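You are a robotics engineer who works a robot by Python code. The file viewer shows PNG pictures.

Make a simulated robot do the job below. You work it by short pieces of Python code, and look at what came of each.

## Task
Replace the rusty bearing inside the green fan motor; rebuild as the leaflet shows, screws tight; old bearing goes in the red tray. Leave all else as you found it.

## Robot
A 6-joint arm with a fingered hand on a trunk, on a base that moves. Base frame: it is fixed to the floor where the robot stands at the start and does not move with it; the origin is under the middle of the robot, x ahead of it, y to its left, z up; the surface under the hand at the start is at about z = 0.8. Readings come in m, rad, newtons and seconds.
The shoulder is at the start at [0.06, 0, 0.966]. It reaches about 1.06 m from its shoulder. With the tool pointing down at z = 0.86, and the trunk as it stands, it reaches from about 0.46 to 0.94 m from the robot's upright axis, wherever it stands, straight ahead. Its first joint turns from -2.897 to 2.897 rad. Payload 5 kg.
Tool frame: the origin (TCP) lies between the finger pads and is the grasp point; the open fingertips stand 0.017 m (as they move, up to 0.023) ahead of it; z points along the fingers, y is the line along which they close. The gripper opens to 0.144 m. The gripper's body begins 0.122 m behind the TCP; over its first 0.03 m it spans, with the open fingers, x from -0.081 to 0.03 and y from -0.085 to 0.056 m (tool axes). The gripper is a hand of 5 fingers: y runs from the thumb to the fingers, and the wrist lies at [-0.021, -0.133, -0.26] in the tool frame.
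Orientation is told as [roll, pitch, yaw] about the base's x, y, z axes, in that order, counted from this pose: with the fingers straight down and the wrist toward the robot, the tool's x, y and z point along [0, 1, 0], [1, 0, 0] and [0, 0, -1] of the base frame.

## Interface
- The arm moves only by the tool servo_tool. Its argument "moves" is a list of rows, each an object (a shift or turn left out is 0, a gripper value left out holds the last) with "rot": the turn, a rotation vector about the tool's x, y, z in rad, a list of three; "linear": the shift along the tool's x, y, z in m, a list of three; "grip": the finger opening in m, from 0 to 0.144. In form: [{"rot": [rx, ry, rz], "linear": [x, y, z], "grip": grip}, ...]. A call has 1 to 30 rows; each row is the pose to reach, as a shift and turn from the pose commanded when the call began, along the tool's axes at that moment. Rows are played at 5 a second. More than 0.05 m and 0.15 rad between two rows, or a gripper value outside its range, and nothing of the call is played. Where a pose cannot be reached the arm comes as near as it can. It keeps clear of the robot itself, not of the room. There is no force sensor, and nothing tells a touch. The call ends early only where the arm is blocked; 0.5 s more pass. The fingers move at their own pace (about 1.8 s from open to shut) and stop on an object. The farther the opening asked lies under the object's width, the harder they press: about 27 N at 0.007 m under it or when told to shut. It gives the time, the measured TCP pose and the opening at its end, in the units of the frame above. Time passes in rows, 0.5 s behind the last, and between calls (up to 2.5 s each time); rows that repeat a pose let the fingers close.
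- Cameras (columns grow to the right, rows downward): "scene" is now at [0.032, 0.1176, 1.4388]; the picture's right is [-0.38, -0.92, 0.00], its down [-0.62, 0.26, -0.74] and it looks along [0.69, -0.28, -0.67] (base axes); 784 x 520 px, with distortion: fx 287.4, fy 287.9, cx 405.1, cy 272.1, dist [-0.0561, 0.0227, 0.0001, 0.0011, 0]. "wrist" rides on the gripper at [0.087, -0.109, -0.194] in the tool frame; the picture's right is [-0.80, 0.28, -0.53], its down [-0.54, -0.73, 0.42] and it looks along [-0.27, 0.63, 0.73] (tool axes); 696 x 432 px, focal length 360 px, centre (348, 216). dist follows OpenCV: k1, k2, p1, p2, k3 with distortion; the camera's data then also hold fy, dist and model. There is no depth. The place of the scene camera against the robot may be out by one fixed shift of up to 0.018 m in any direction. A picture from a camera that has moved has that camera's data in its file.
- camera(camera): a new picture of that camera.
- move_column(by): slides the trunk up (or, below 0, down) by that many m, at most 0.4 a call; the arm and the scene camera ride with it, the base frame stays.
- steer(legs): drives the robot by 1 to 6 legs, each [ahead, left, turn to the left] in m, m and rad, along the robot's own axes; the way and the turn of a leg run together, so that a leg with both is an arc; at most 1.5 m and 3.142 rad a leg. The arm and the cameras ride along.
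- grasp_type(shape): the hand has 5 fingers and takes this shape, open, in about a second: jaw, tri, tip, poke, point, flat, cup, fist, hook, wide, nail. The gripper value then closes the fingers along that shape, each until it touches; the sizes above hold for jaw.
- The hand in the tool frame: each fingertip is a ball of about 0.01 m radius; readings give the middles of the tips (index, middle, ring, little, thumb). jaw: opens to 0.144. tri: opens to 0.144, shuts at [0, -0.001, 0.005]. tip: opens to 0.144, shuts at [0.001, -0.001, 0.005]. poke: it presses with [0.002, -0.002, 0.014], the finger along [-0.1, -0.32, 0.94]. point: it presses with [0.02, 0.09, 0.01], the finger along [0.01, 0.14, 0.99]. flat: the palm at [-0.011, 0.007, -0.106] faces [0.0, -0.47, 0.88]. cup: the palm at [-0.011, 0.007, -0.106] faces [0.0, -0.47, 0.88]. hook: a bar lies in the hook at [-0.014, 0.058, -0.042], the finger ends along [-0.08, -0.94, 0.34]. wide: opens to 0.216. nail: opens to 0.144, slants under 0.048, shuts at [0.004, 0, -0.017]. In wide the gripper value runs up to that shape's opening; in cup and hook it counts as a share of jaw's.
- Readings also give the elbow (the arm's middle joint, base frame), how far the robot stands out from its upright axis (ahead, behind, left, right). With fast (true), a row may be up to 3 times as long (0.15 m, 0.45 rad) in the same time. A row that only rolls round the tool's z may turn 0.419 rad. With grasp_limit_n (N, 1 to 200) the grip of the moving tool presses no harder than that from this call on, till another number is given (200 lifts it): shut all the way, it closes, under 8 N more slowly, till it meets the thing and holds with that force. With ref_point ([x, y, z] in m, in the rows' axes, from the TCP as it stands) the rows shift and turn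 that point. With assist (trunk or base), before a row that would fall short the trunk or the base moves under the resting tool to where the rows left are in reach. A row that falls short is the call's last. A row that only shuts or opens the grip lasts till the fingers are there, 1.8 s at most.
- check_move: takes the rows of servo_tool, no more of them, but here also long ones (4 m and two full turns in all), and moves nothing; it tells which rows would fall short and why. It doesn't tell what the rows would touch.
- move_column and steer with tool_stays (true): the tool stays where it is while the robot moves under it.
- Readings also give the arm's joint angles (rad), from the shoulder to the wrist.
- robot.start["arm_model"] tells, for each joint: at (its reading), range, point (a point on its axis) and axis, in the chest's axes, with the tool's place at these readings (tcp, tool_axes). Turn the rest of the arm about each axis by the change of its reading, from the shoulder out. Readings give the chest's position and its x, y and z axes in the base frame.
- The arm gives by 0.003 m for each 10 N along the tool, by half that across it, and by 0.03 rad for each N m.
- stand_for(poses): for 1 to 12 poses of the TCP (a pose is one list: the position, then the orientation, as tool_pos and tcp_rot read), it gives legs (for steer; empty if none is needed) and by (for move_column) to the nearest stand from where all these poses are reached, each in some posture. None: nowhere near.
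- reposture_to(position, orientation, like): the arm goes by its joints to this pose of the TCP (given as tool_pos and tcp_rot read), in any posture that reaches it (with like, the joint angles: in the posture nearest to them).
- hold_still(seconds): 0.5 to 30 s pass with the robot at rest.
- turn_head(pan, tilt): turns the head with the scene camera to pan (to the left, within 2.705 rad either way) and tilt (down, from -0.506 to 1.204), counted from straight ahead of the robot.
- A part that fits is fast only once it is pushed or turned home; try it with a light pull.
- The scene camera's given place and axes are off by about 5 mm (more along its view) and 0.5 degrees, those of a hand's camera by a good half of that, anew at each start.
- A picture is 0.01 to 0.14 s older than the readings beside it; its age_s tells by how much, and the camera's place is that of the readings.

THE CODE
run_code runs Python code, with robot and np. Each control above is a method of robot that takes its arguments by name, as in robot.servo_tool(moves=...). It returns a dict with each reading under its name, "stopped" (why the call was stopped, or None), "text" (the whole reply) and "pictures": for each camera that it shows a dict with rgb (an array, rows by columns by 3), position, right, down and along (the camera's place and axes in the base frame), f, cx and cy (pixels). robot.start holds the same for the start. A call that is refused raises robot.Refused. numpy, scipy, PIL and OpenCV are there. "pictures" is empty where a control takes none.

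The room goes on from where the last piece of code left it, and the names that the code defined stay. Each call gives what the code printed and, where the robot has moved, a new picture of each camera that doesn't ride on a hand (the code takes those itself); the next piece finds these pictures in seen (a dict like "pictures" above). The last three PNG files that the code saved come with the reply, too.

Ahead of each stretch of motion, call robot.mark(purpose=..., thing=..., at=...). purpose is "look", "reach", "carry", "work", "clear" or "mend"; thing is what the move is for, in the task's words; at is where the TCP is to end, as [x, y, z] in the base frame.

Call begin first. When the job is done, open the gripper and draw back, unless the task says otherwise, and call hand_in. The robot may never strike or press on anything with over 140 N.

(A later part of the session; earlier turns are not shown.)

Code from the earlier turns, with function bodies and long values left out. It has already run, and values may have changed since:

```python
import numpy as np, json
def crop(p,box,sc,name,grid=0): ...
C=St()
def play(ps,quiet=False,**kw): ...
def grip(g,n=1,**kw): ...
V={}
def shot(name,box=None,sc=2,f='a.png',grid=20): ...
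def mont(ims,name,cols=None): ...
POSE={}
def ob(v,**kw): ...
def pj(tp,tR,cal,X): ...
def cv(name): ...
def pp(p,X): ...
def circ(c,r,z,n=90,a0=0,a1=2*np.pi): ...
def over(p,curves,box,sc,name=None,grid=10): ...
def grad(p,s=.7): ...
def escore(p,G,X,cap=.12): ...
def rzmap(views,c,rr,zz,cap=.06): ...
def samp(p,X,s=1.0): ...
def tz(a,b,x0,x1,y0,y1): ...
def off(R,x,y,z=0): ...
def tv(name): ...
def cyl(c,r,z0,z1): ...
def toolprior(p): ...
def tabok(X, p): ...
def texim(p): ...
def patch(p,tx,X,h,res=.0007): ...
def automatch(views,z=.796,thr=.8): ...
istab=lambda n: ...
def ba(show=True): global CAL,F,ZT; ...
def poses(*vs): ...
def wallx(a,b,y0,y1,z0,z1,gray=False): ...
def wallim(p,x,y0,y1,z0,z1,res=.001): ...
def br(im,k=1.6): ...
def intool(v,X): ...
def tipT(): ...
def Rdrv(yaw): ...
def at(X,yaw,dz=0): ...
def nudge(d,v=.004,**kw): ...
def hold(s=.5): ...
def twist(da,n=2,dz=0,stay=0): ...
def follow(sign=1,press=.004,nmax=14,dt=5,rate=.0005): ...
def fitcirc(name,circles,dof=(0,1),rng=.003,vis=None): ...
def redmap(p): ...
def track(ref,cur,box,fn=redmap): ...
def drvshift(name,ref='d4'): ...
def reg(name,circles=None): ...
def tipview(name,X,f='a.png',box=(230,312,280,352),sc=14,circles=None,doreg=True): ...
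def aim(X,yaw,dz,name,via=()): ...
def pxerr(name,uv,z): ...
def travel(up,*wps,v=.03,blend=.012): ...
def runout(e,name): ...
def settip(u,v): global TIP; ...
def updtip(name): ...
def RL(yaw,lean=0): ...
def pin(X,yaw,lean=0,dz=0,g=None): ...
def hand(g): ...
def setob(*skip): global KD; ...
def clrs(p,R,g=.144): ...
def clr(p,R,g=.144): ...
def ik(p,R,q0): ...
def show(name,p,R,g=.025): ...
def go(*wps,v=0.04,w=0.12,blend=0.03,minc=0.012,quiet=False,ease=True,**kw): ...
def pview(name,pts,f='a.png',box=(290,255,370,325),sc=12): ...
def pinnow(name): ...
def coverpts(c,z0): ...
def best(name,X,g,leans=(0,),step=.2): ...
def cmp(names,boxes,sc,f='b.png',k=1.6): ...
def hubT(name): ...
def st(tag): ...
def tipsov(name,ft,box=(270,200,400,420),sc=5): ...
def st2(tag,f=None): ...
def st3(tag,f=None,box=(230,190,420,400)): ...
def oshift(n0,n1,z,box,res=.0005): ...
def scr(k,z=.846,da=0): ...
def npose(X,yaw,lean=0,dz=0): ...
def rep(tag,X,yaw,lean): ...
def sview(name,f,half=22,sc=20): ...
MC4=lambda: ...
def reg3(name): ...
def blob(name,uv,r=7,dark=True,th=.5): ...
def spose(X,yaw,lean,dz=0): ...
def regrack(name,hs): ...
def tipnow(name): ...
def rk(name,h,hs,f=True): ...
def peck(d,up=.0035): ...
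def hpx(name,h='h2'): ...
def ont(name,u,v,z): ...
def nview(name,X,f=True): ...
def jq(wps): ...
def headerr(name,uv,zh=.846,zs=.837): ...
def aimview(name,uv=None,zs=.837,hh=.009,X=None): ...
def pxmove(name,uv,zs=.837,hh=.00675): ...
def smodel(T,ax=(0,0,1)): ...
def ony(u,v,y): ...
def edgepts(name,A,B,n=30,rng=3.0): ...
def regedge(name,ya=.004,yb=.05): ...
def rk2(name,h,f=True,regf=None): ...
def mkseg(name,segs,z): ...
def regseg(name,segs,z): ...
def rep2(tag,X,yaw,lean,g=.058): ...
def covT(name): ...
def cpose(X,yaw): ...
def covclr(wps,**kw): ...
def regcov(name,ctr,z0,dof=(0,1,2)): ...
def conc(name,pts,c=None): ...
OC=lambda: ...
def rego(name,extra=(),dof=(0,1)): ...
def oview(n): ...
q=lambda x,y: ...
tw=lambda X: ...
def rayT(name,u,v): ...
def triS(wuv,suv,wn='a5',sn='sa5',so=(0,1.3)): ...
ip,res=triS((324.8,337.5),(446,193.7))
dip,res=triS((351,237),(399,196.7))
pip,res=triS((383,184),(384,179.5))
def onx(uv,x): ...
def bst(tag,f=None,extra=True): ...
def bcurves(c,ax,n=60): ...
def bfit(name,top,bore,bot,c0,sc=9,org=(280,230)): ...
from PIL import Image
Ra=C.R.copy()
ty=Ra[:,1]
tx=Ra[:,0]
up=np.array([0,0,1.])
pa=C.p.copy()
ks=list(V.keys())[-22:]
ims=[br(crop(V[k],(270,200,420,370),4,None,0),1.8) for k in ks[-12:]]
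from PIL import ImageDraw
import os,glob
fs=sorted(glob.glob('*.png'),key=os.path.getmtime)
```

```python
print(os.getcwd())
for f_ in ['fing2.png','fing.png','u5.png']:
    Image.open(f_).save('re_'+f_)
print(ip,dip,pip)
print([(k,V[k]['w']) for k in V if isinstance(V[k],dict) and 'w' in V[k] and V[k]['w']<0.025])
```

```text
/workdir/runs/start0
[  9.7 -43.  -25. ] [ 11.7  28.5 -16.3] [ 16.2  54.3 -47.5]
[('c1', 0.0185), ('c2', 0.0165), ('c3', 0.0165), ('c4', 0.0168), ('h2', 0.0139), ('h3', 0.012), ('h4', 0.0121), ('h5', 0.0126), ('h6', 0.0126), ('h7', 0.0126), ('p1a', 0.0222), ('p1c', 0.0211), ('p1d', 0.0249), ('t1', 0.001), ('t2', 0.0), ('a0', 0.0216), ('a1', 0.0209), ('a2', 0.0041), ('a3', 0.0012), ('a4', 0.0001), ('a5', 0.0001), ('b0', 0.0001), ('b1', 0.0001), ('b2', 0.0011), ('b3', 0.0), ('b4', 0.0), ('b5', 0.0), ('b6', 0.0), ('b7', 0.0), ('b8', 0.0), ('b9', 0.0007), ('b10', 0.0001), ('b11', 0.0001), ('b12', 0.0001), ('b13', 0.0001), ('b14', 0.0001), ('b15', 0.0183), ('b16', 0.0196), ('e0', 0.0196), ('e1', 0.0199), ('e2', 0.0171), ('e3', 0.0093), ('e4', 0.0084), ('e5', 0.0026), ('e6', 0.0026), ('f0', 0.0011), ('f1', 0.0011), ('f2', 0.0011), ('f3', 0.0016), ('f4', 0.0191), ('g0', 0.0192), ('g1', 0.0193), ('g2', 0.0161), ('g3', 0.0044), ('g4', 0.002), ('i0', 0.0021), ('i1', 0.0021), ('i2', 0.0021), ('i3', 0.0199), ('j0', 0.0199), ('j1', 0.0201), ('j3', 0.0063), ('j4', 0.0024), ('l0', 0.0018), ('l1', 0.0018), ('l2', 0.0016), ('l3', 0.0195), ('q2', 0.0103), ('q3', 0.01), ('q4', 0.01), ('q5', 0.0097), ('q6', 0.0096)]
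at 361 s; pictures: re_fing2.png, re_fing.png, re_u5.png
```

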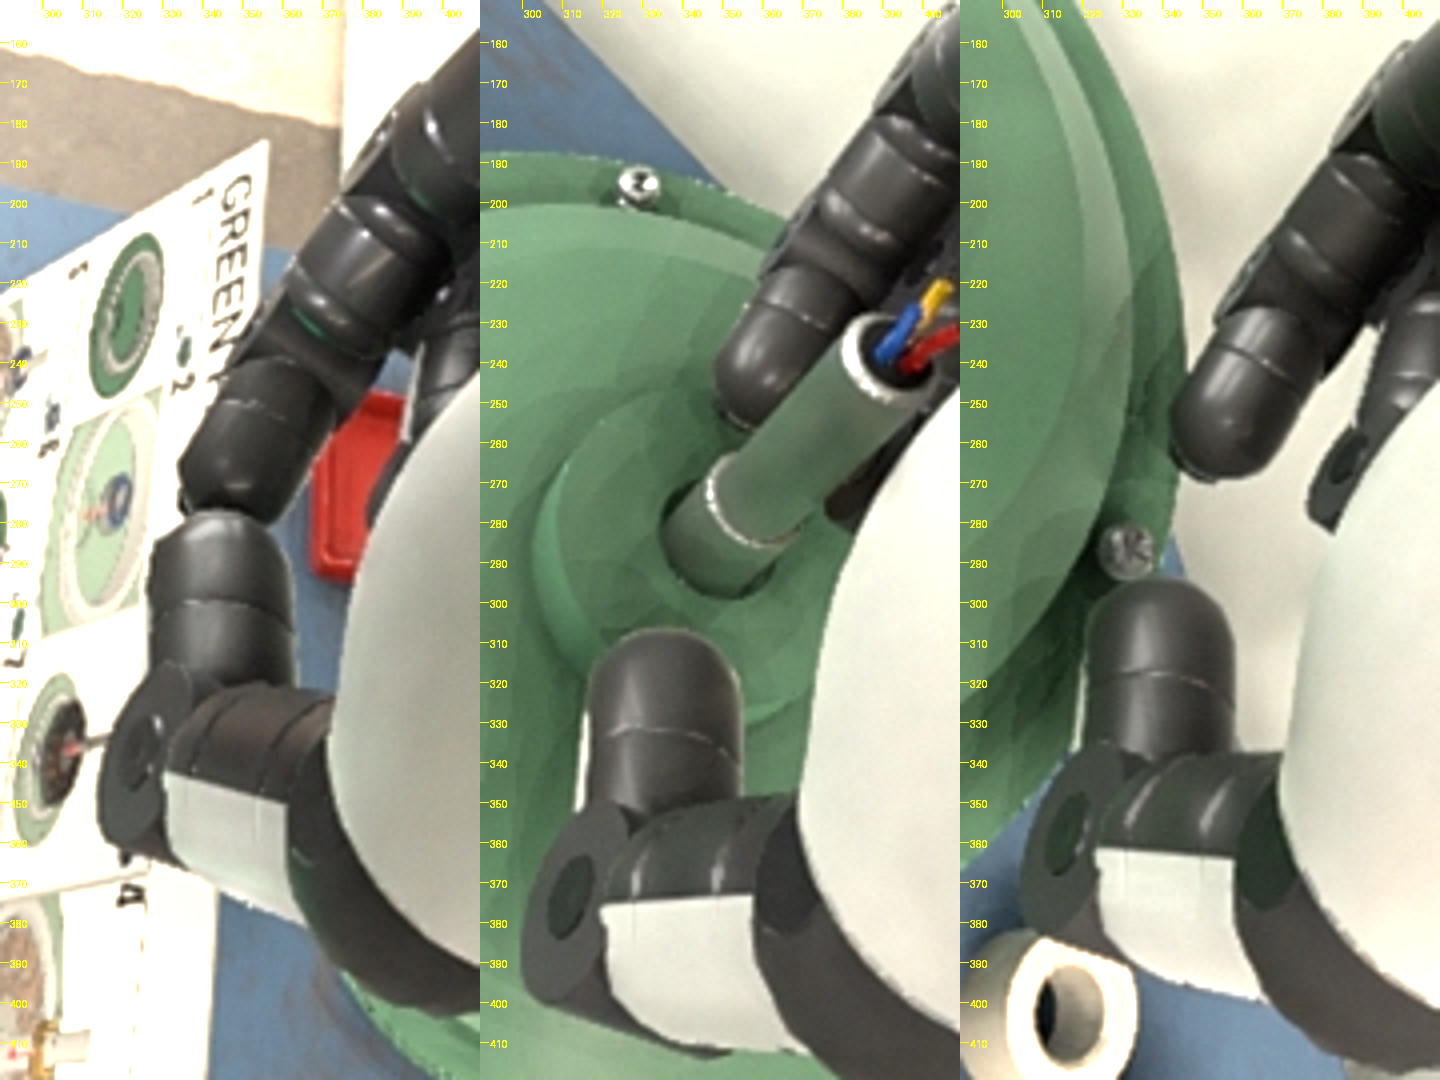

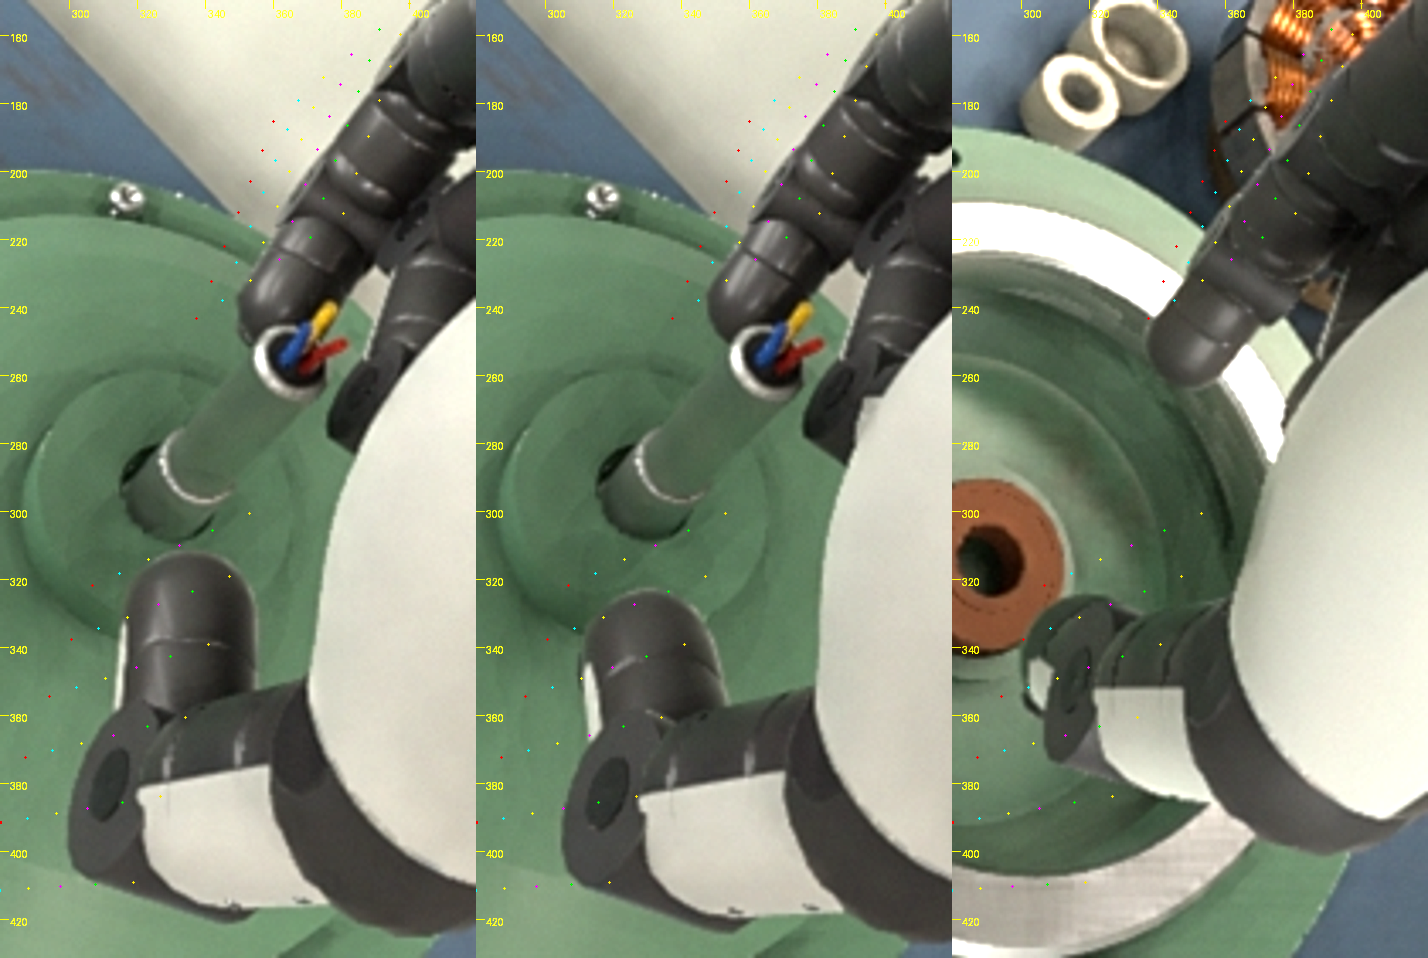

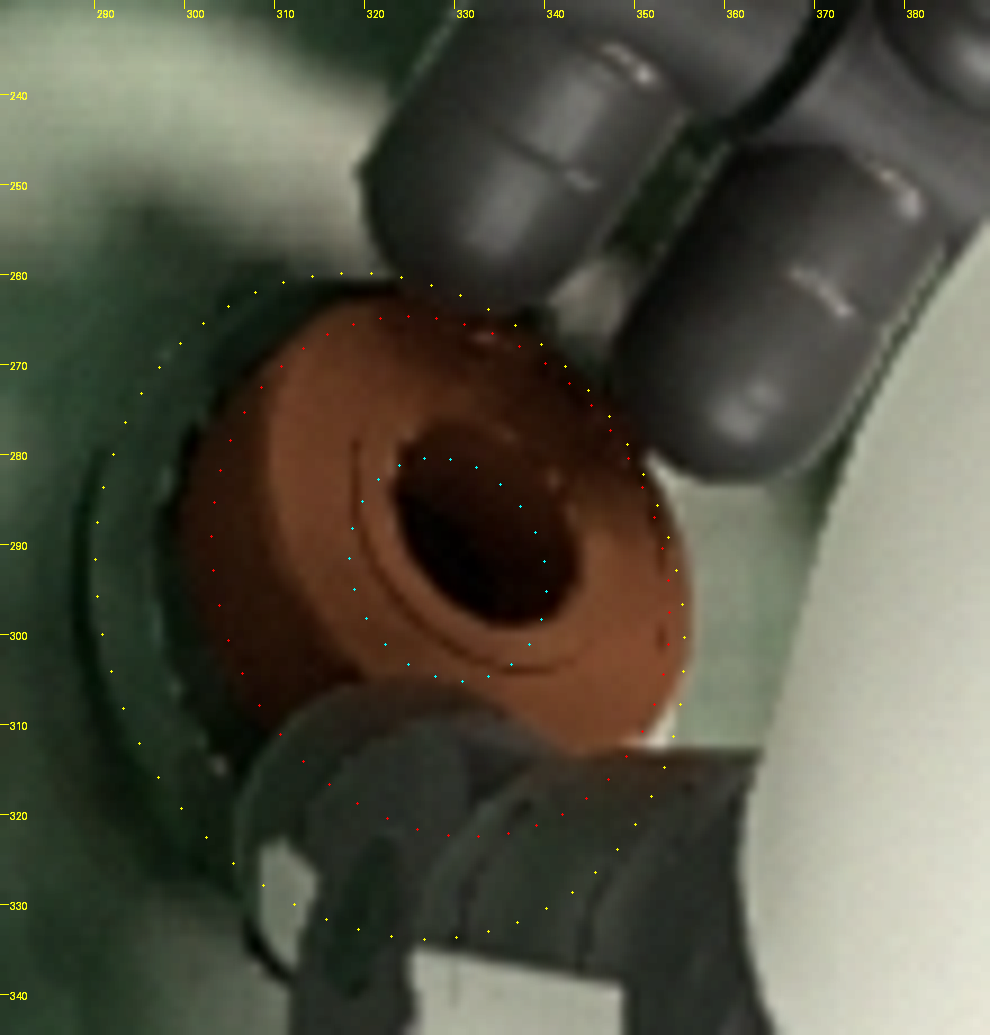

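```python
robot.mark(purpose='mend',thing='rusty bearing',at=[0.81,-0.099,0.821])
pa=C.p.copy()
play([(pa-up*0.001,Ra,0.045),(pa-up*0.005,Ra,0.045),(pa-up*0.010,Ra,0.045),(pa-up*0.013,Ra,0.045)])
bst('w0')
pa=C.p.copy()
play([(pa,Ra,0.038),(pa,Ra,0.026),(pa,Ra,0.026)],grasp_limit_n=25)
bst('w1','w1s.png')
```

```text
t 362.6 pos [ 0.8107 -0.0989  0.8222] rot [-0.002, -0.015, -1.452] w 0.0457 err mm [0.4 0.3 3.2] mrad [-15.1   0.2  -2. ] 
   w0 w 0.0457 D [-1.8  2.2 -0.2] axis in tool [-1.6  2.9  7.2] rho [32.5 30.6 37.2] above top [3.4 2.1 2.7] ft [[12.3, 32.3, 4.2], [-12.0, 31.7, 5.5], [-0.5, -34.2, 3.9]]
t 363.9 pos [ 0.8111 -0.0985  0.8225] rot [-0.003, -0.007, -1.448] w 0.0356 err mm [0.8 0.7 3.5] mrad [-7.3  2.1  2. ] 
   w1 w 0.0356 D [-1.5  1.9  0.2] axis in tool [-1.8  2.   8. ] rho [26.7 30.3 26.2] above top [3.2 2.6 4.5] ft [[11.9, 25.0, 4.9], [-12.3, 30.4, 5.7], [0.7, -24.1, 3.3]]
at 364 s; pictures: scene, w1s.png
```

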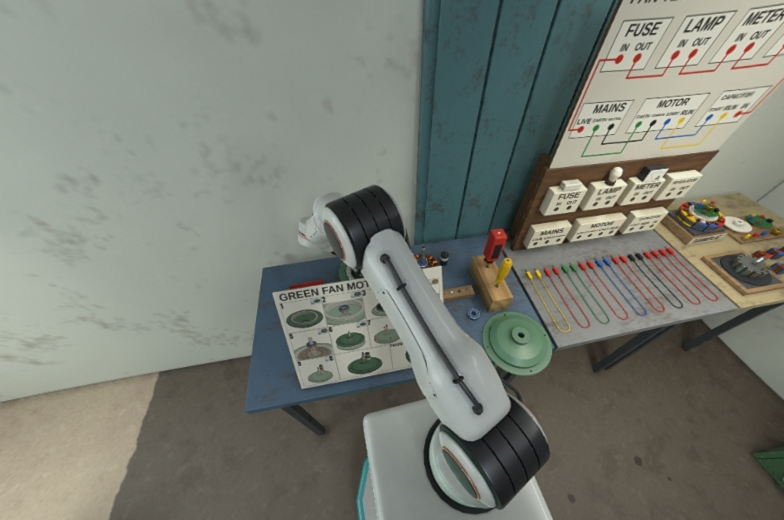

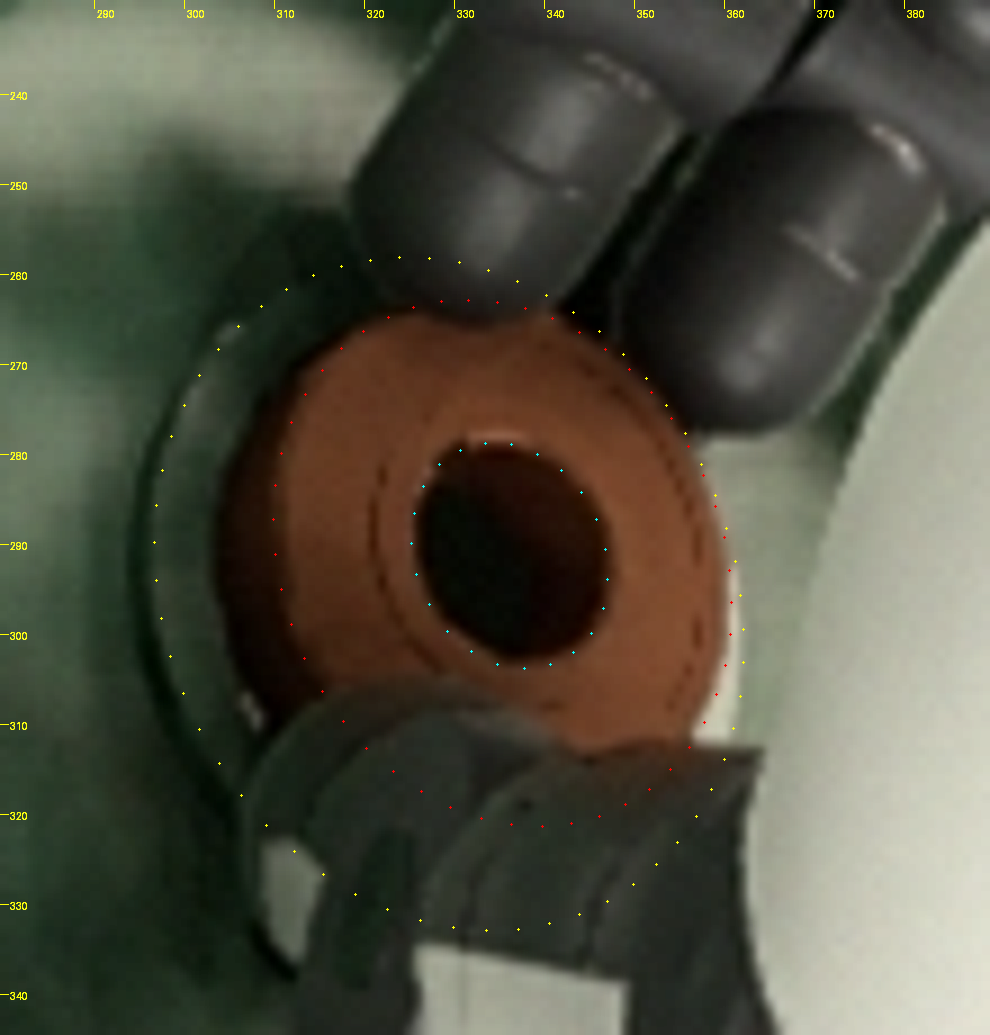

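```python
robot.mark(purpose='carry',thing='rusty bearing',at=[0.81,-0.099,0.828])
pa=C.p.copy()
play([(pa+up*d,Ra,0.026) for d in (0.0025,0.005,0.007)])
bst('w2','w2s.png')
```

```text
t 365.0 pos [ 0.8096 -0.1001  0.8276] rot [-0.004, -0.002, -1.453] w 0.0273 err mm [-0.7 -0.9  1.6] mrad [-2.5  3.7 -3. ] 
   w2 w 0.0273 D [-2.2  0.4 -2. ] axis in tool [ 0.1 -0.7 10.6] rho [23.4 28.  16. ] above top [7.3 5.5 8.9] ft [[12.1, 19.4, 3.3], [-13.1, 24.0, 5.1], [1.1, -16.6, 1.7]]
at 365 s; pictures: scene, w2s.png
```

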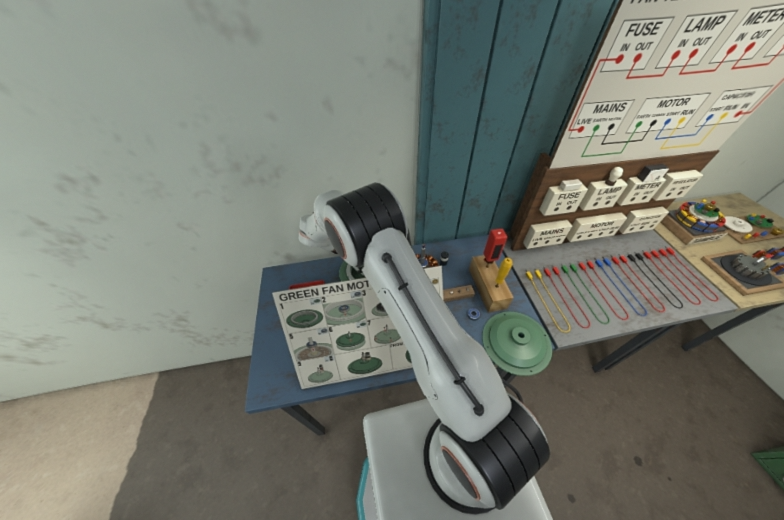

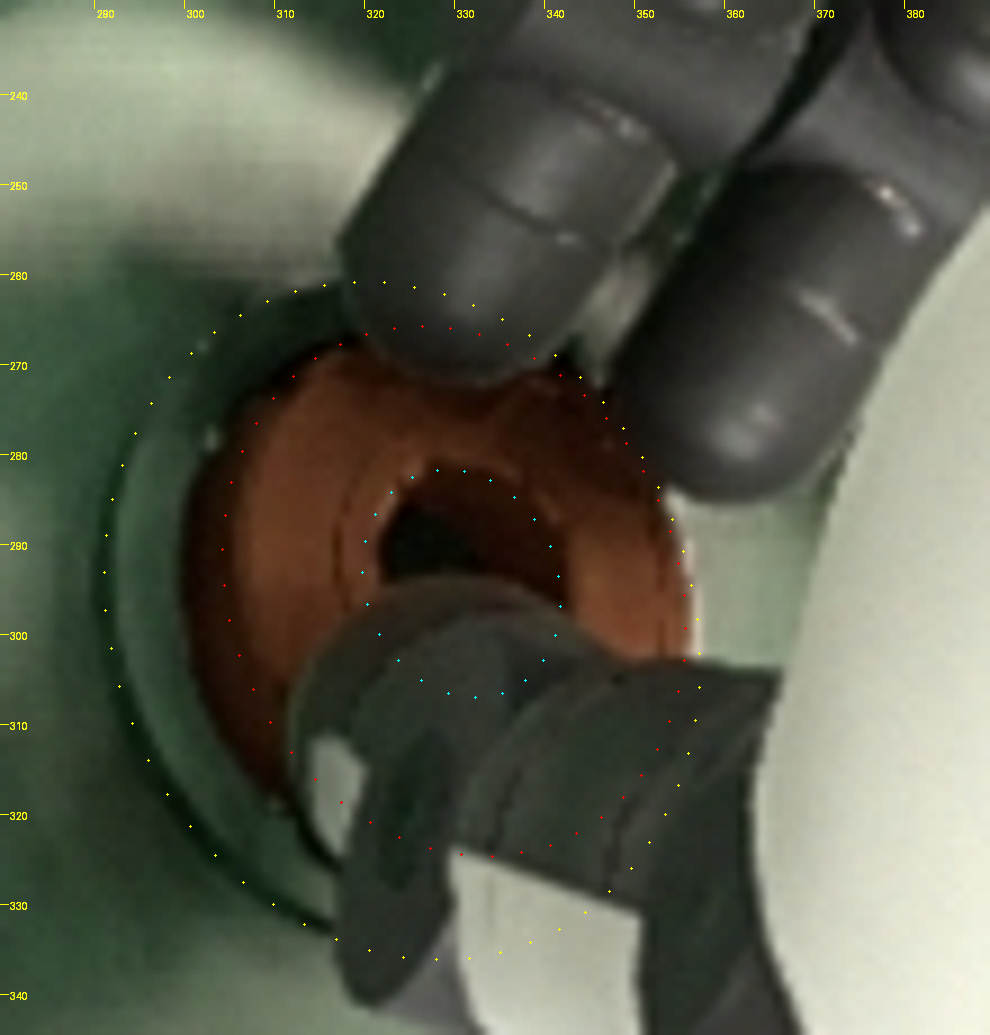

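```python
robot.mark(purpose='mend',thing='rusty bearing',at=[0.81,-0.099,0.826])
pa=C.p.copy()
play([(pa-up*0.001,Ra,0.015),(pa-up*0.0015,Ra,0.0),(pa-up*0.0015,Ra,0.0),(pa-up*0.0015,Ra,0.0)],grasp_limit_n=15)
bst('w3','w3s.png')
```

```text
t 365.9 pos [ 0.8093 -0.1003  0.8275] rot [-0.004, -0.002, -1.453] w 0.0287 err mm [-1.  -1.1  3. ] mrad [-2.5  3.7 -3. ] 
   w3 w 0.0287 D [-1.3  2.9  0.3] axis in tool [-0.7  1.5 12.8] rho [22.  25.4 18.2] above top [ 9.5  8.9 11.1] ft [[12.1, 19.4, 3.3], [-12.9, 23.8, 4.0], [1.1, -16.6, 1.7]]
at 366 s; pictures: scene, w3s.png
```

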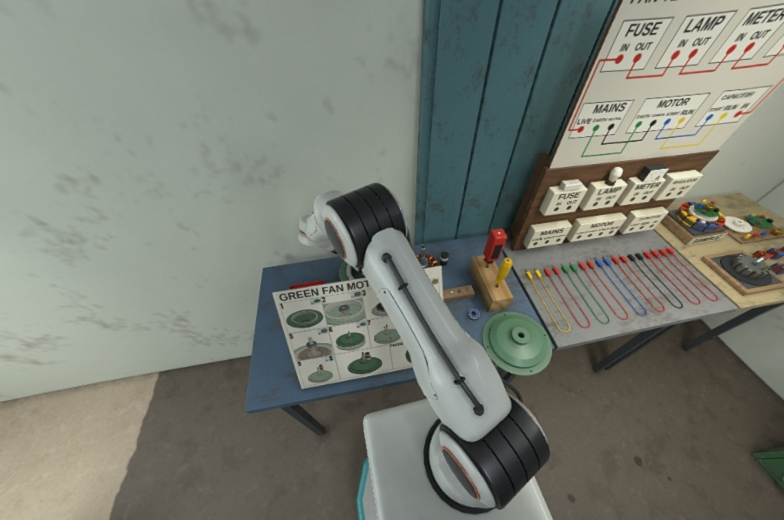

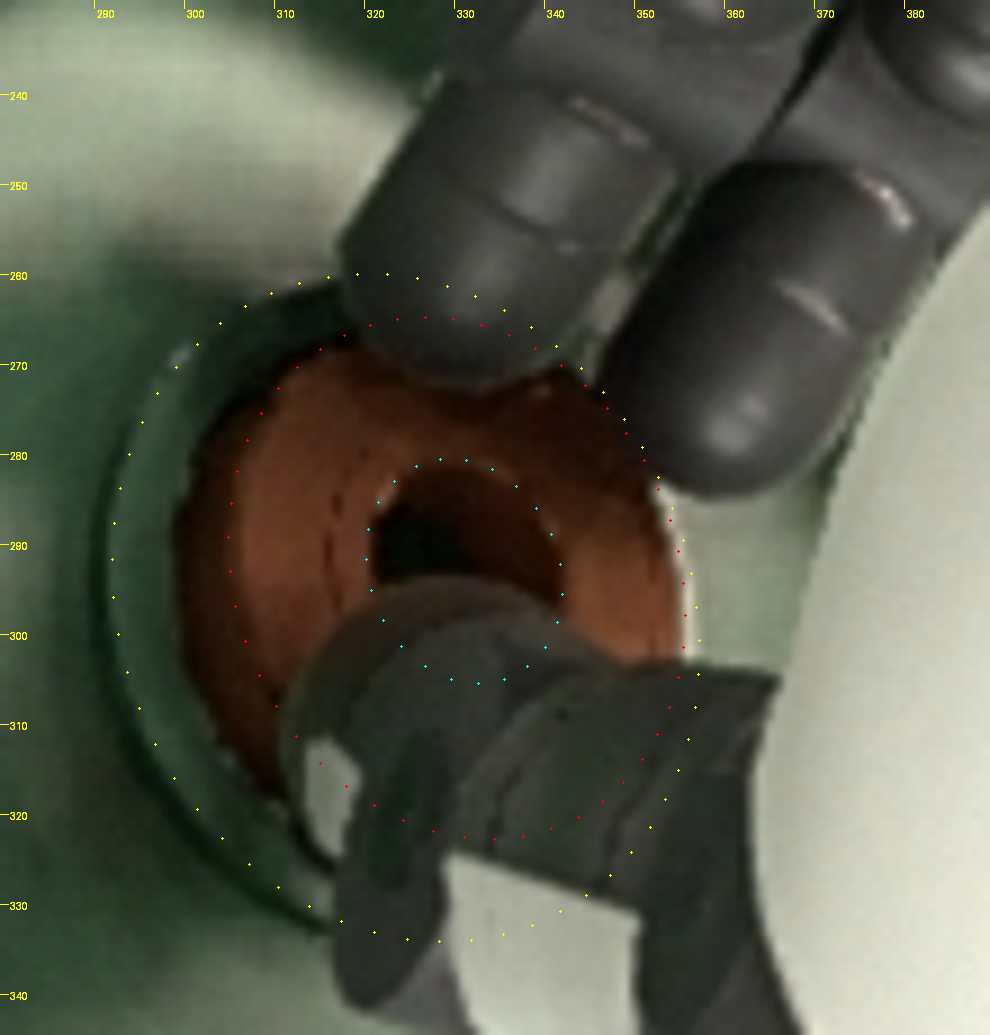

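```python
print(C.last['stopped']); print(C.last['text']); print(C.p,C.g)
import dis
dis.dis(play)
```

```text
9]
chest position: [0.1239, -0.1999, 1.1727]
chest axes: [[1.0, -0.0016, -0.0011], [0.0016, 1.0, -0.0009], [0.0011, 0.0009, 1.0]]
head pan, tilt: [-0.248, 0.901]
[ 0.8103 -0.0992  0.8245] 0.0
 44           RESUME                   0

 45           LOAD_GLOBAL              1 (range + NULL)
              LOAD_CONST               1 (0)
              LOAD_GLOBAL              3 (len + NULL)
              LOAD_FAST                0 (ps)
              CALL                     1
              LOAD_CONST               2 (30)
              CALL                     3
              GET_ITER
      L1:     EXTENDED_ARG             1
              FOR_ITER               477 (to L7)
              STORE_FAST               3 (i)

 46           LOAD_FAST_LOAD_FAST      3 (ps, i)
              LOAD_FAST                3 (i)
              LOAD_CONST               2 (30)
              BINARY_OP                0 (+)
              BINARY_SLICE
              STORE_FAST               4 (ch)

 47           LOAD_GLOBAL              4 (robot)
              LOAD_ATTR                6 (servo_tool)
              PUSH_NULL
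              LOAD_CONST              22 (())
              LOAD_CONST               3 ('moves')
              LOAD_GLOBAL              9 (rows + NULL)
              LOAD_FAST                4 (ch)
              CALL                     1
              BUILD_MAP                1
              LOAD_FAST                2 (kw)
              DICT_MERGE               1
              CALL_FUNCTION_EX         1
              STORE_FAST_LOAD_FAST    85 (r, r)
              LOAD_GLOBAL             10 (C)
              STORE_ATTR               6 (last)

 48           LOAD_FAST                4 (ch)
              LOAD_CONST               4 (-1)
              BINARY_SUBSCR
              LOAD_CONST               1 (0)
              BINARY_SUBSCR
              LOAD_ATTR               15 (copy + NULL|self)
              CALL                     0
              LOAD_FAST                4 (ch)
              LOAD_CONST               4 (-1)
              BINARY_SUBSCR
              LOAD_CONST               5 (1)
              BINARY_SUBSCR
              LOAD_ATTR               15 (copy + NULL|self)
              CALL                     0
              LOAD_FAST                4 (ch)
              LOAD_CONST               4 (-1)
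              BINARY_SUBSCR
              LOAD_CONST               6 (2)
              BINARY_SUBSCR
              SWAP                     3
              LOAD_GLOBAL             10 (C)
              STORE_ATTR               8 (p)
              LOAD_GLOBAL             10 (C)
              STORE_ATTR               9 (R)
              LOAD_GLOBAL             10 (C)
              STORE_ATTR              10 (g)

 49           LOAD_GLOBAL             23 (meas + NULL)
              LOAD_FAST                5 (r)
              CALL                     1
              UNPACK_SEQUENCE          2
              STORE_FAST_STORE_FAST  103 (mp, mR)
              LOAD_FAST                6 (mp)
              LOAD_GLOBAL             10 (C)
              LOAD_ATTR               16 (p)
              BINARY_OP               10 (-)
              STORE_FAST               8 (dp)
              LOAD_GLOBAL             24 (Rot)
              LOAD_ATTR               27 (from_matrix + NULL|self)
              LOAD_FAST                7 (mR)
              LOAD_GLOBAL             10 (C)
              LOAD_ATTR               18 (R)
              LOAD_ATTR               28 (T)
              BINARY_OP                4 (@)
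              CALL                     1
              LOAD_ATTR               31 (as_rotvec + NULL|self)
              CALL                     0
              STORE_FAST               9 (dr)

 50           LOAD_GLOBAL             10 (C)
              LOAD_ATTR               32 (log)
              LOAD_ATTR               35 (append + NULL|self)
              LOAD_FAST                5 (r)
              LOAD_CONST               7 ('t')
              BINARY_SUBSCR
              LOAD_GLOBAL             10 (C)
              LOAD_ATTR               16 (p)
              LOAD_ATTR               15 (copy + NULL|self)
              CALL                     0
              LOAD_GLOBAL             10 (C)
              LOAD_ATTR               18 (R)
              LOAD_ATTR               15 (copy + NULL|self)
              CALL                     0
              LOAD_FAST_LOAD_FAST    103 (mp, mR)
              LOAD_FAST                5 (r)
              LOAD_CONST               8 ('joint angles')
              BINARY_SUBSCR
              LOAD_FAST                5 (r)
              LOAD_CONST               9 ('chest position')
              BINARY_SUBSCR
              BUILD_TUPLE              7
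              CALL                     1
              POP_TOP

 51           LOAD_FAST                1 (quiet)
              TO_BOOL
              POP_JUMP_IF_FALSE       10 (to L2)
              LOAD_FAST                5 (r)
              LOAD_CONST              10 ('stopped')
              BINARY_SUBSCR
              TO_BOOL
              POP_JUMP_IF_FALSE       95 (to L5)
      L2:     LOAD_GLOBAL             37 (print + NULL)
              LOAD_CONST               7 ('t')
              LOAD_FAST                5 (r)
              LOAD_CONST               7 ('t')
              BINARY_SUBSCR
              LOAD_CONST              11 ('pos')
              LOAD_FAST                6 (mp)
              LOAD_CONST              12 ('rot')
              LOAD_FAST                5 (r)
              LOAD_CONST              13 ('tcp_rot')
              BINARY_SUBSCR
              LOAD_CONST              14 ('w')
              LOAD_FAST                5 (r)
              LOAD_CONST              15 ('gripper_width')
              BINARY_SUBSCR
              LOAD_CONST              16 ('err mm')
              LOAD_FAST                8 (dp)
              LOAD_CONST              17 (1000)
              BINARY_OP                5 (*)
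              LOAD_ATTR               39 (round + NULL|self)
              LOAD_CONST               5 (1)
              CALL                     1
              LOAD_CONST              18 ('mrad')
              LOAD_FAST                9 (dr)
              LOAD_CONST              17 (1000)
              BINARY_OP                5 (*)
              LOAD_ATTR               39 (round + NULL|self)
              LOAD_CONST               5 (1)
              CALL                     1
              LOAD_FAST                5 (r)
              LOAD_CONST              10 ('stopped')
              BINARY_SUBSCR
              TO_BOOL
              POP_JUMP_IF_FALSE       17 (to L3)
              LOAD_CONST              19 ('STOP ')
              LOAD_GLOBAL             41 (str + NULL)
              LOAD_FAST                5 (r)
              LOAD_CONST              10 ('stopped')
              BINARY_SUBSCR
              CALL                     1
              BINARY_OP                0 (+)
              JUMP_FORWARD             1 (to L4)
      L3:     LOAD_CONST              20 ('')
      L4:     CALL                    13
              POP_TOP

 52   L5:     LOAD_FAST                5 (r)
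              LOAD_CONST              10 ('stopped')
              BINARY_SUBSCR
              TO_BOOL
              POP_JUMP_IF_TRUE         3 (to L6)
              EXTENDED_ARG             1
              JUMP_BACKWARD          455 (to L1)
      L6:     LOAD_GLOBAL             37 (print + NULL)
              LOAD_FAST                5 (r)
              LOAD_CONST              21 ('text')
              BINARY_SUBSCR
              CALL                     1
              POP_TOP
              LOAD_GLOBAL             43 (RuntimeError + NULL)
              LOAD_CONST              10 ('stopped')
              CALL                     1
              RAISE_VARARGS            1

 45   L7:     END_FOR
              POP_TOP

 53           LOAD_FAST_CHECK          5 (r)
              RETURN_VALUE
at 366 s; pictures: none, as the robot has not moved
```

```python
print(C.last['stopped']); print(C.last['text'])
print(robot.start['text'][:3000])
```

```text
None
t: 365.9
tool_pos: [0.8093, -0.1003, 0.8275]
tcp_rot: [-0.004, -0.002, -1.453]
gripper_width: 0.0287
shape: tri
fingertips: [[0.0121, 0.0194, 0.0033], [-0.0129, 0.0238, 0.004], [-0.0355, -0.0042, -0.0928], [-0.0529, -0.0076, -0.1001], [0.0011, -0.0166, 0.0017]]
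joint angles: [-0.372, 0.953, 0.0, 1.386, -1.073, 1.307, 1.883]
elbow: [0.4729, -0.0868, 1.3462]
joints allow a turn about the tool's z of: [1.396, -1.396]
trunk travel left (down, up): [-0.582, 0.008]
robot x, y, heading: [0.1212, -0.199, -0.003]
stands out: [0.777, 0.319, 0.319, 0.319]
chest position: [0.1239, -0.1999, 1.1727]
chest axes: [[1.0, -0.0016, -0.0011], [0.0016, 1.0, -0.0009], [0.0011, 0.0009, 1.0]]
head pan, tilt: [-0.248, 0.901]
t: 0.0
tool_pos: [0.4043, -0.2094, 0.9542]
tcp_rot: [0.0, 0.002, 0.0]
gripper_width: 0.1433
shape: jaw
fingertips: [[0.0091, 0.0809, 0.0054], [-0.0166, 0.0828, 0.006], [-0.0393, 0.0834, -0.0003], [-0.0609, 0.0797, -0.0263], [0.0003, -0.0838, 0.003]]
joint angles: [0.827, -0.361, 0.0, 2.262, 0.346, 1.018, -1.415]
elbow: [0.0007, 0.0651, 1.3106]
trunk travel left (down, up): [-0.375, 0.215]
robot x, y, heading: [-0.0013, -0.0003, -0.002]
stands out: [0.513, 0.319, 0.319, 0.319]
chest position: [-0.0008, 0.0009, 0.9656]
chest axes: [[1.0, 0.0, -0.0001], [0.0, 1.0, 0.0], [0.0001, 0.0, 1.0]]
head pan, tilt: [-0.394, 0.735]
at 366 s; pictures: none, as the robot has not moved
```

```python
robot.mark(purpose='carry',thing='rusty bearing',at=[0.81,-0.099,0.833])
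pa=C.p.copy()
play([(pa+up*d,Ra,0.0) for d in (0.003,0.0055,0.008)])
bst('w4','w4s.png')
```

```text
t 367.0 pos [ 0.8097 -0.0993  0.8316] rot [-0.006, -0.002, -1.453] w 0.0298 err mm [-0.6 -0.1 -0.9] mrad [-2.7  5.7 -3. ] 
   w4 w 0.0298 D [-1.4  2.2 -0.1] axis in tool [ 0.   2.4 16.9] rho [23.3 24.  17.9] above top [13.5 12.9 15.6] ft [[12.5, 22.0, 3.3], [-12.3, 23.0, 4.1], [1.2, -15.5, 1.2]]
at 367 s; pictures: scene, w4s.png
```

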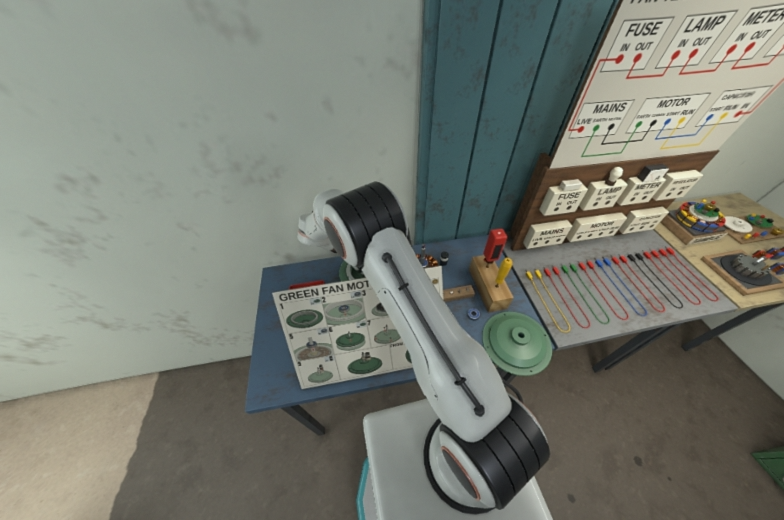

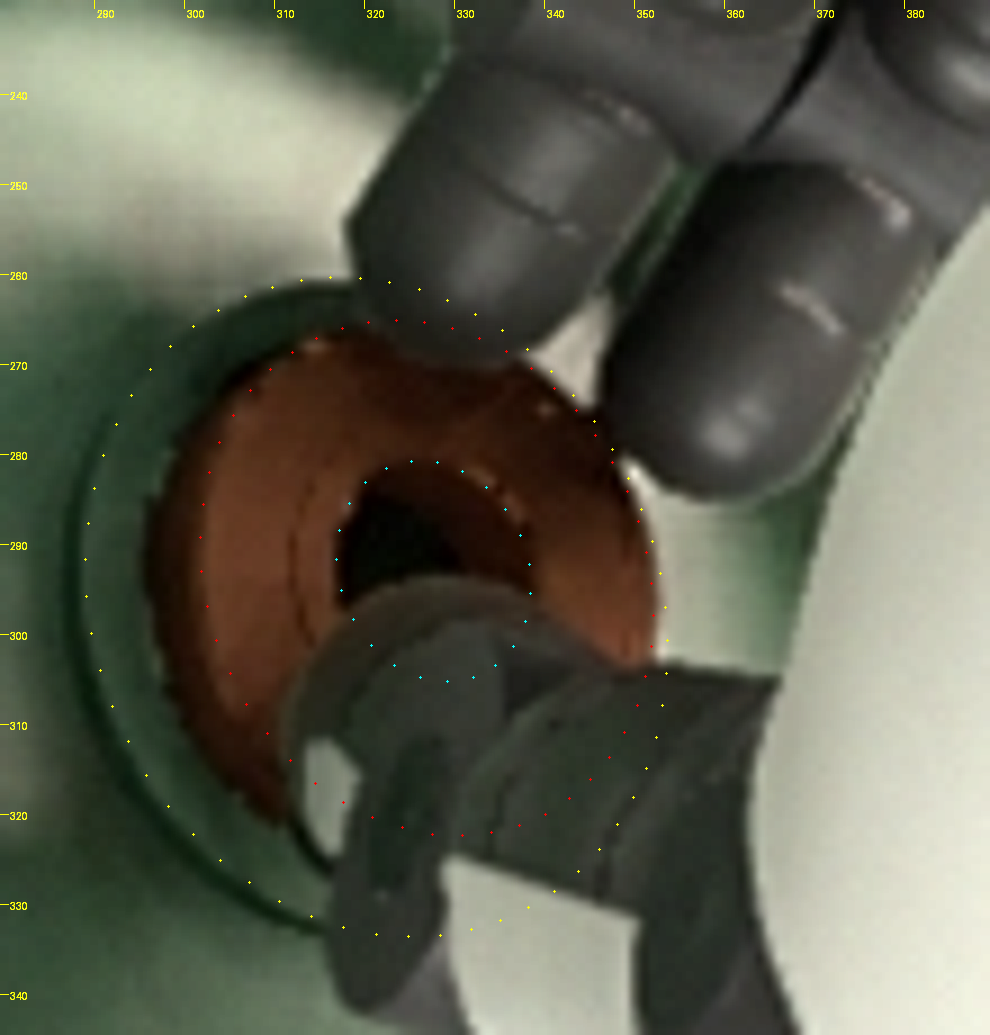

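```python
r_=robot.camera(camera='wrist')
print(r_['text'][:700])
shot('w5',f=None)
ims=[br(crop(V[k],(295,235,385,345),6,None,10),2.3) for k in ['u4','w1','w3','w5']]
mont(ims,'w5c.png',4)
```

```text
taken
at 369 s; pictures: none, as the robot has not moved
```

```python
print(r_.keys())
ims=[br(crop(V[k],(295,235,385,345),6,None,10),2.3) for k in ['u4','w1','w4','w5']]
m_=mont(ims,'w5d.png',2)
print(os.path.exists('w5d.png'),os.path.exists('hist1.png'))
Image.open('w5d.png').save('w5e.png')
```

```text
dict_keys(['stopped', 'text', 'taken', 'pictures'])
True True
at 369 s; pictures: w5d.png, w5e.png
```

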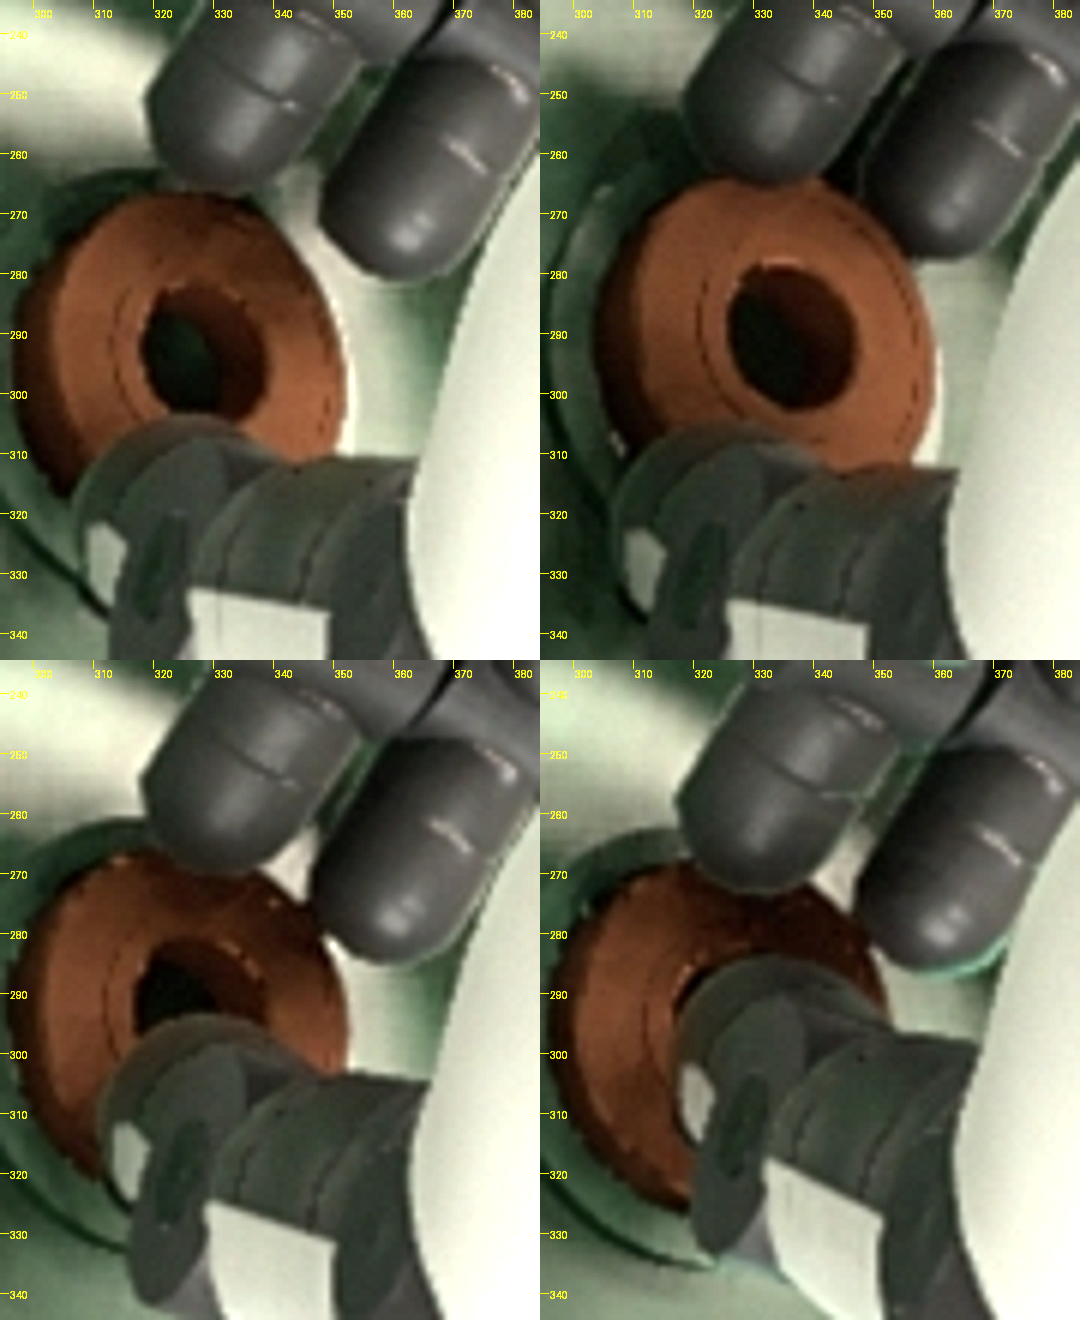

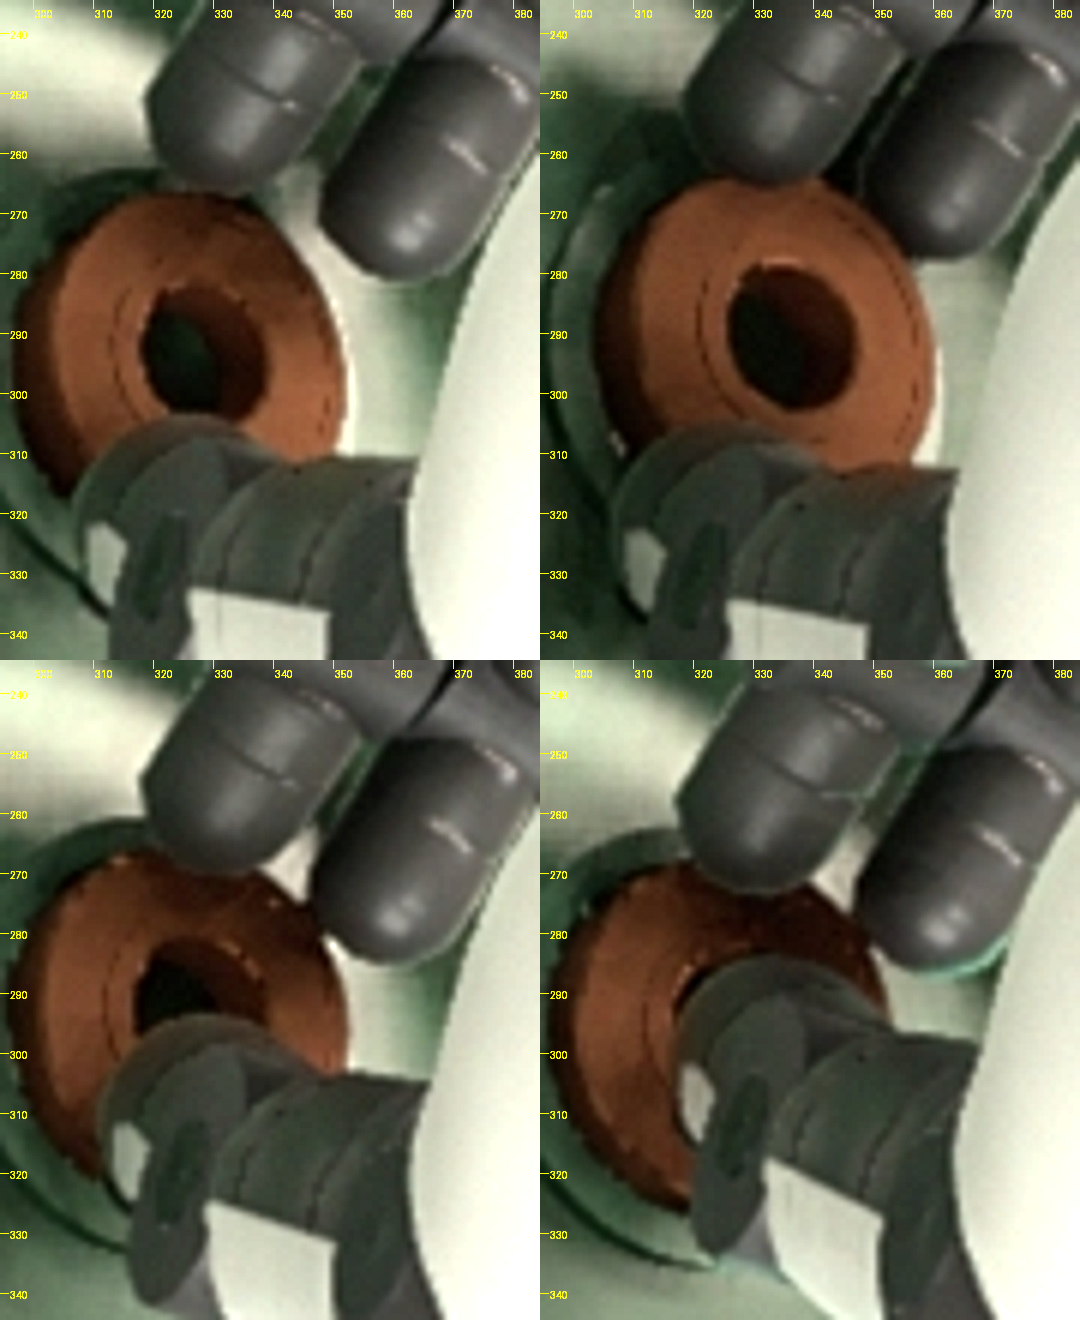

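```python
robot.mark(purpose='mend',thing='rusty bearing',at=[0.81,-0.1,0.822])
pa=C.p.copy()+ty*0.001
pb=np.array([pa[0],pa[1],0.8208])
play([(pa,Ra,0.042),(pa,Ra,0.042),(pa-up*0.004,Ra,0.042),(pa-up*0.009,Ra,0.042),(pb,Ra,0.042)],grasp_limit_n=4)
bst('w6','w6s.png')
```

```text
t 370.6 pos [ 0.8115 -0.0994  0.8243] rot [-0.004, -0.005, -1.452] w 0.0422 err mm [1.1 0.8 3.5] mrad [-5.4  3.4 -2. ] 
   w6 w 0.0422 D [-2.   2.4 -0. ] axis in tool [-1.7  1.8  8.8] rho [33.  29.8 34.2] above top [3.1 4.3 4.7] ft [[12.1, 31.8, 5.8], [-11.3, 30.1, 4.6], [-0.2, -32.3, 3.9]]
at 371 s; pictures: scene, w6s.png
```

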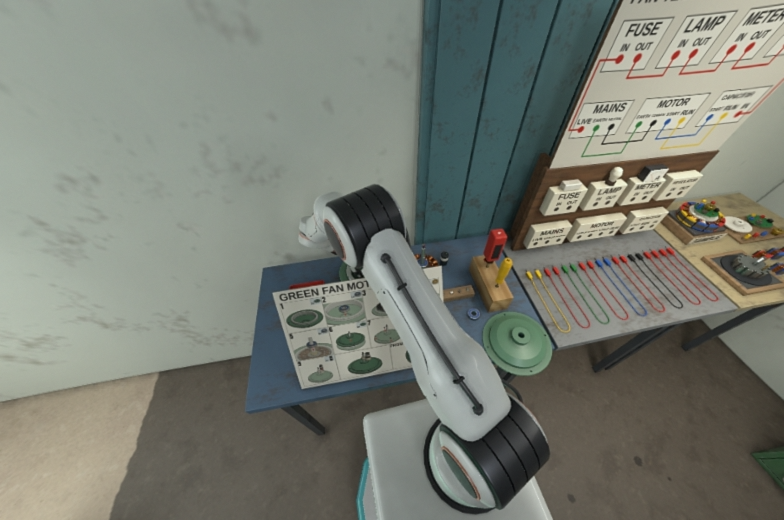

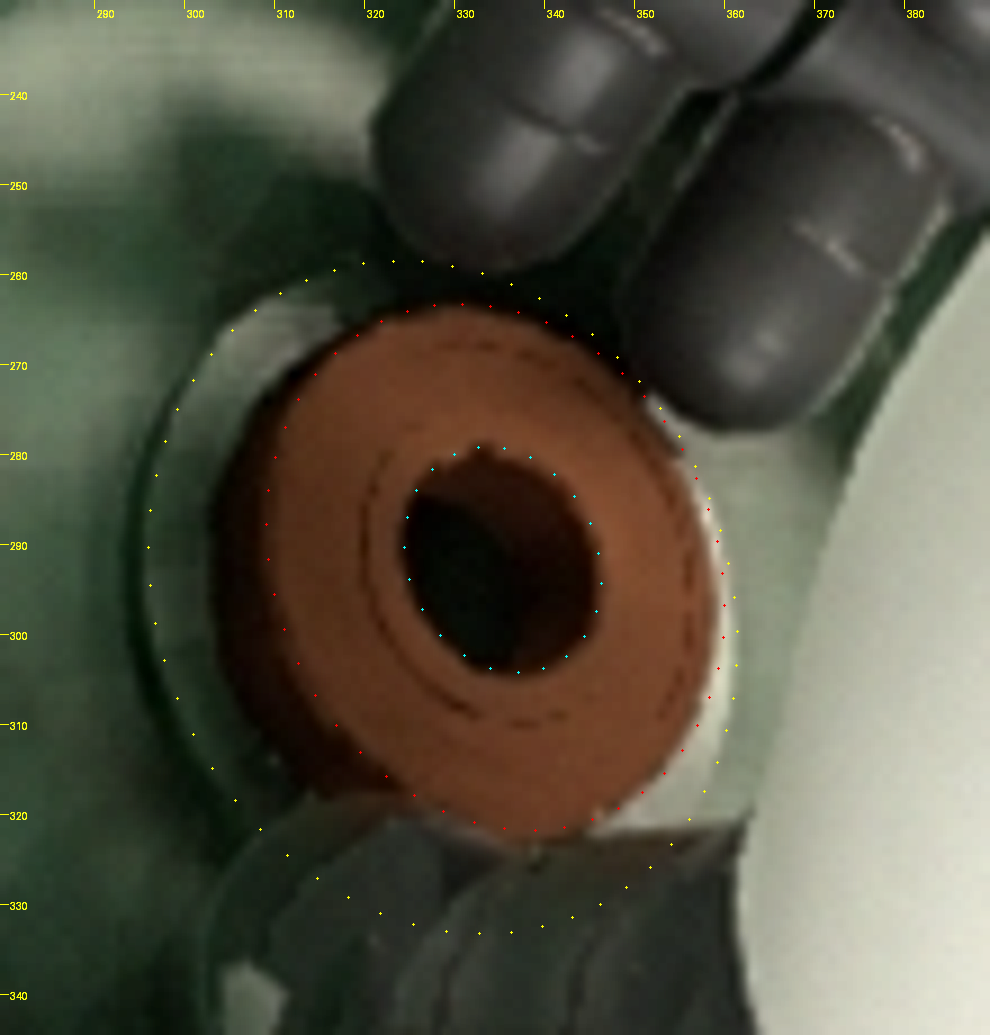

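```python
pa=C.p.copy()-tx*0.0014+ty*0.0008
play([(pa+up*0.0045,Ra,0.042),(pa+up*0.0045,Ra,0.0385),(pa+up*0.0045,Ra,0.0385),(pa,Ra,0.0385)],grasp_limit_n=5)
bst('w7','w7s.png')
```

```text
t 371.9 pos [ 0.8106 -0.1034  0.8235] rot [-0.006, -0.005, -1.454] w 0.0391 err mm [ 1.5 -2.2  2.7] mrad [-5.7  5.4 -4. ] 
   w7 w 0.0391 D [-1.4  3.6  0.4] axis in tool [-0.3  0.3  9.2] rho [31.7 29.1 30.3] above top [2.7 4.6 5.3] ft [[13.5, 28.9, 6.6], [-12.6, 26.8, 4.8], [0.1, -29.9, 3.7]]
at 372 s; pictures: scene, w7s.png
```

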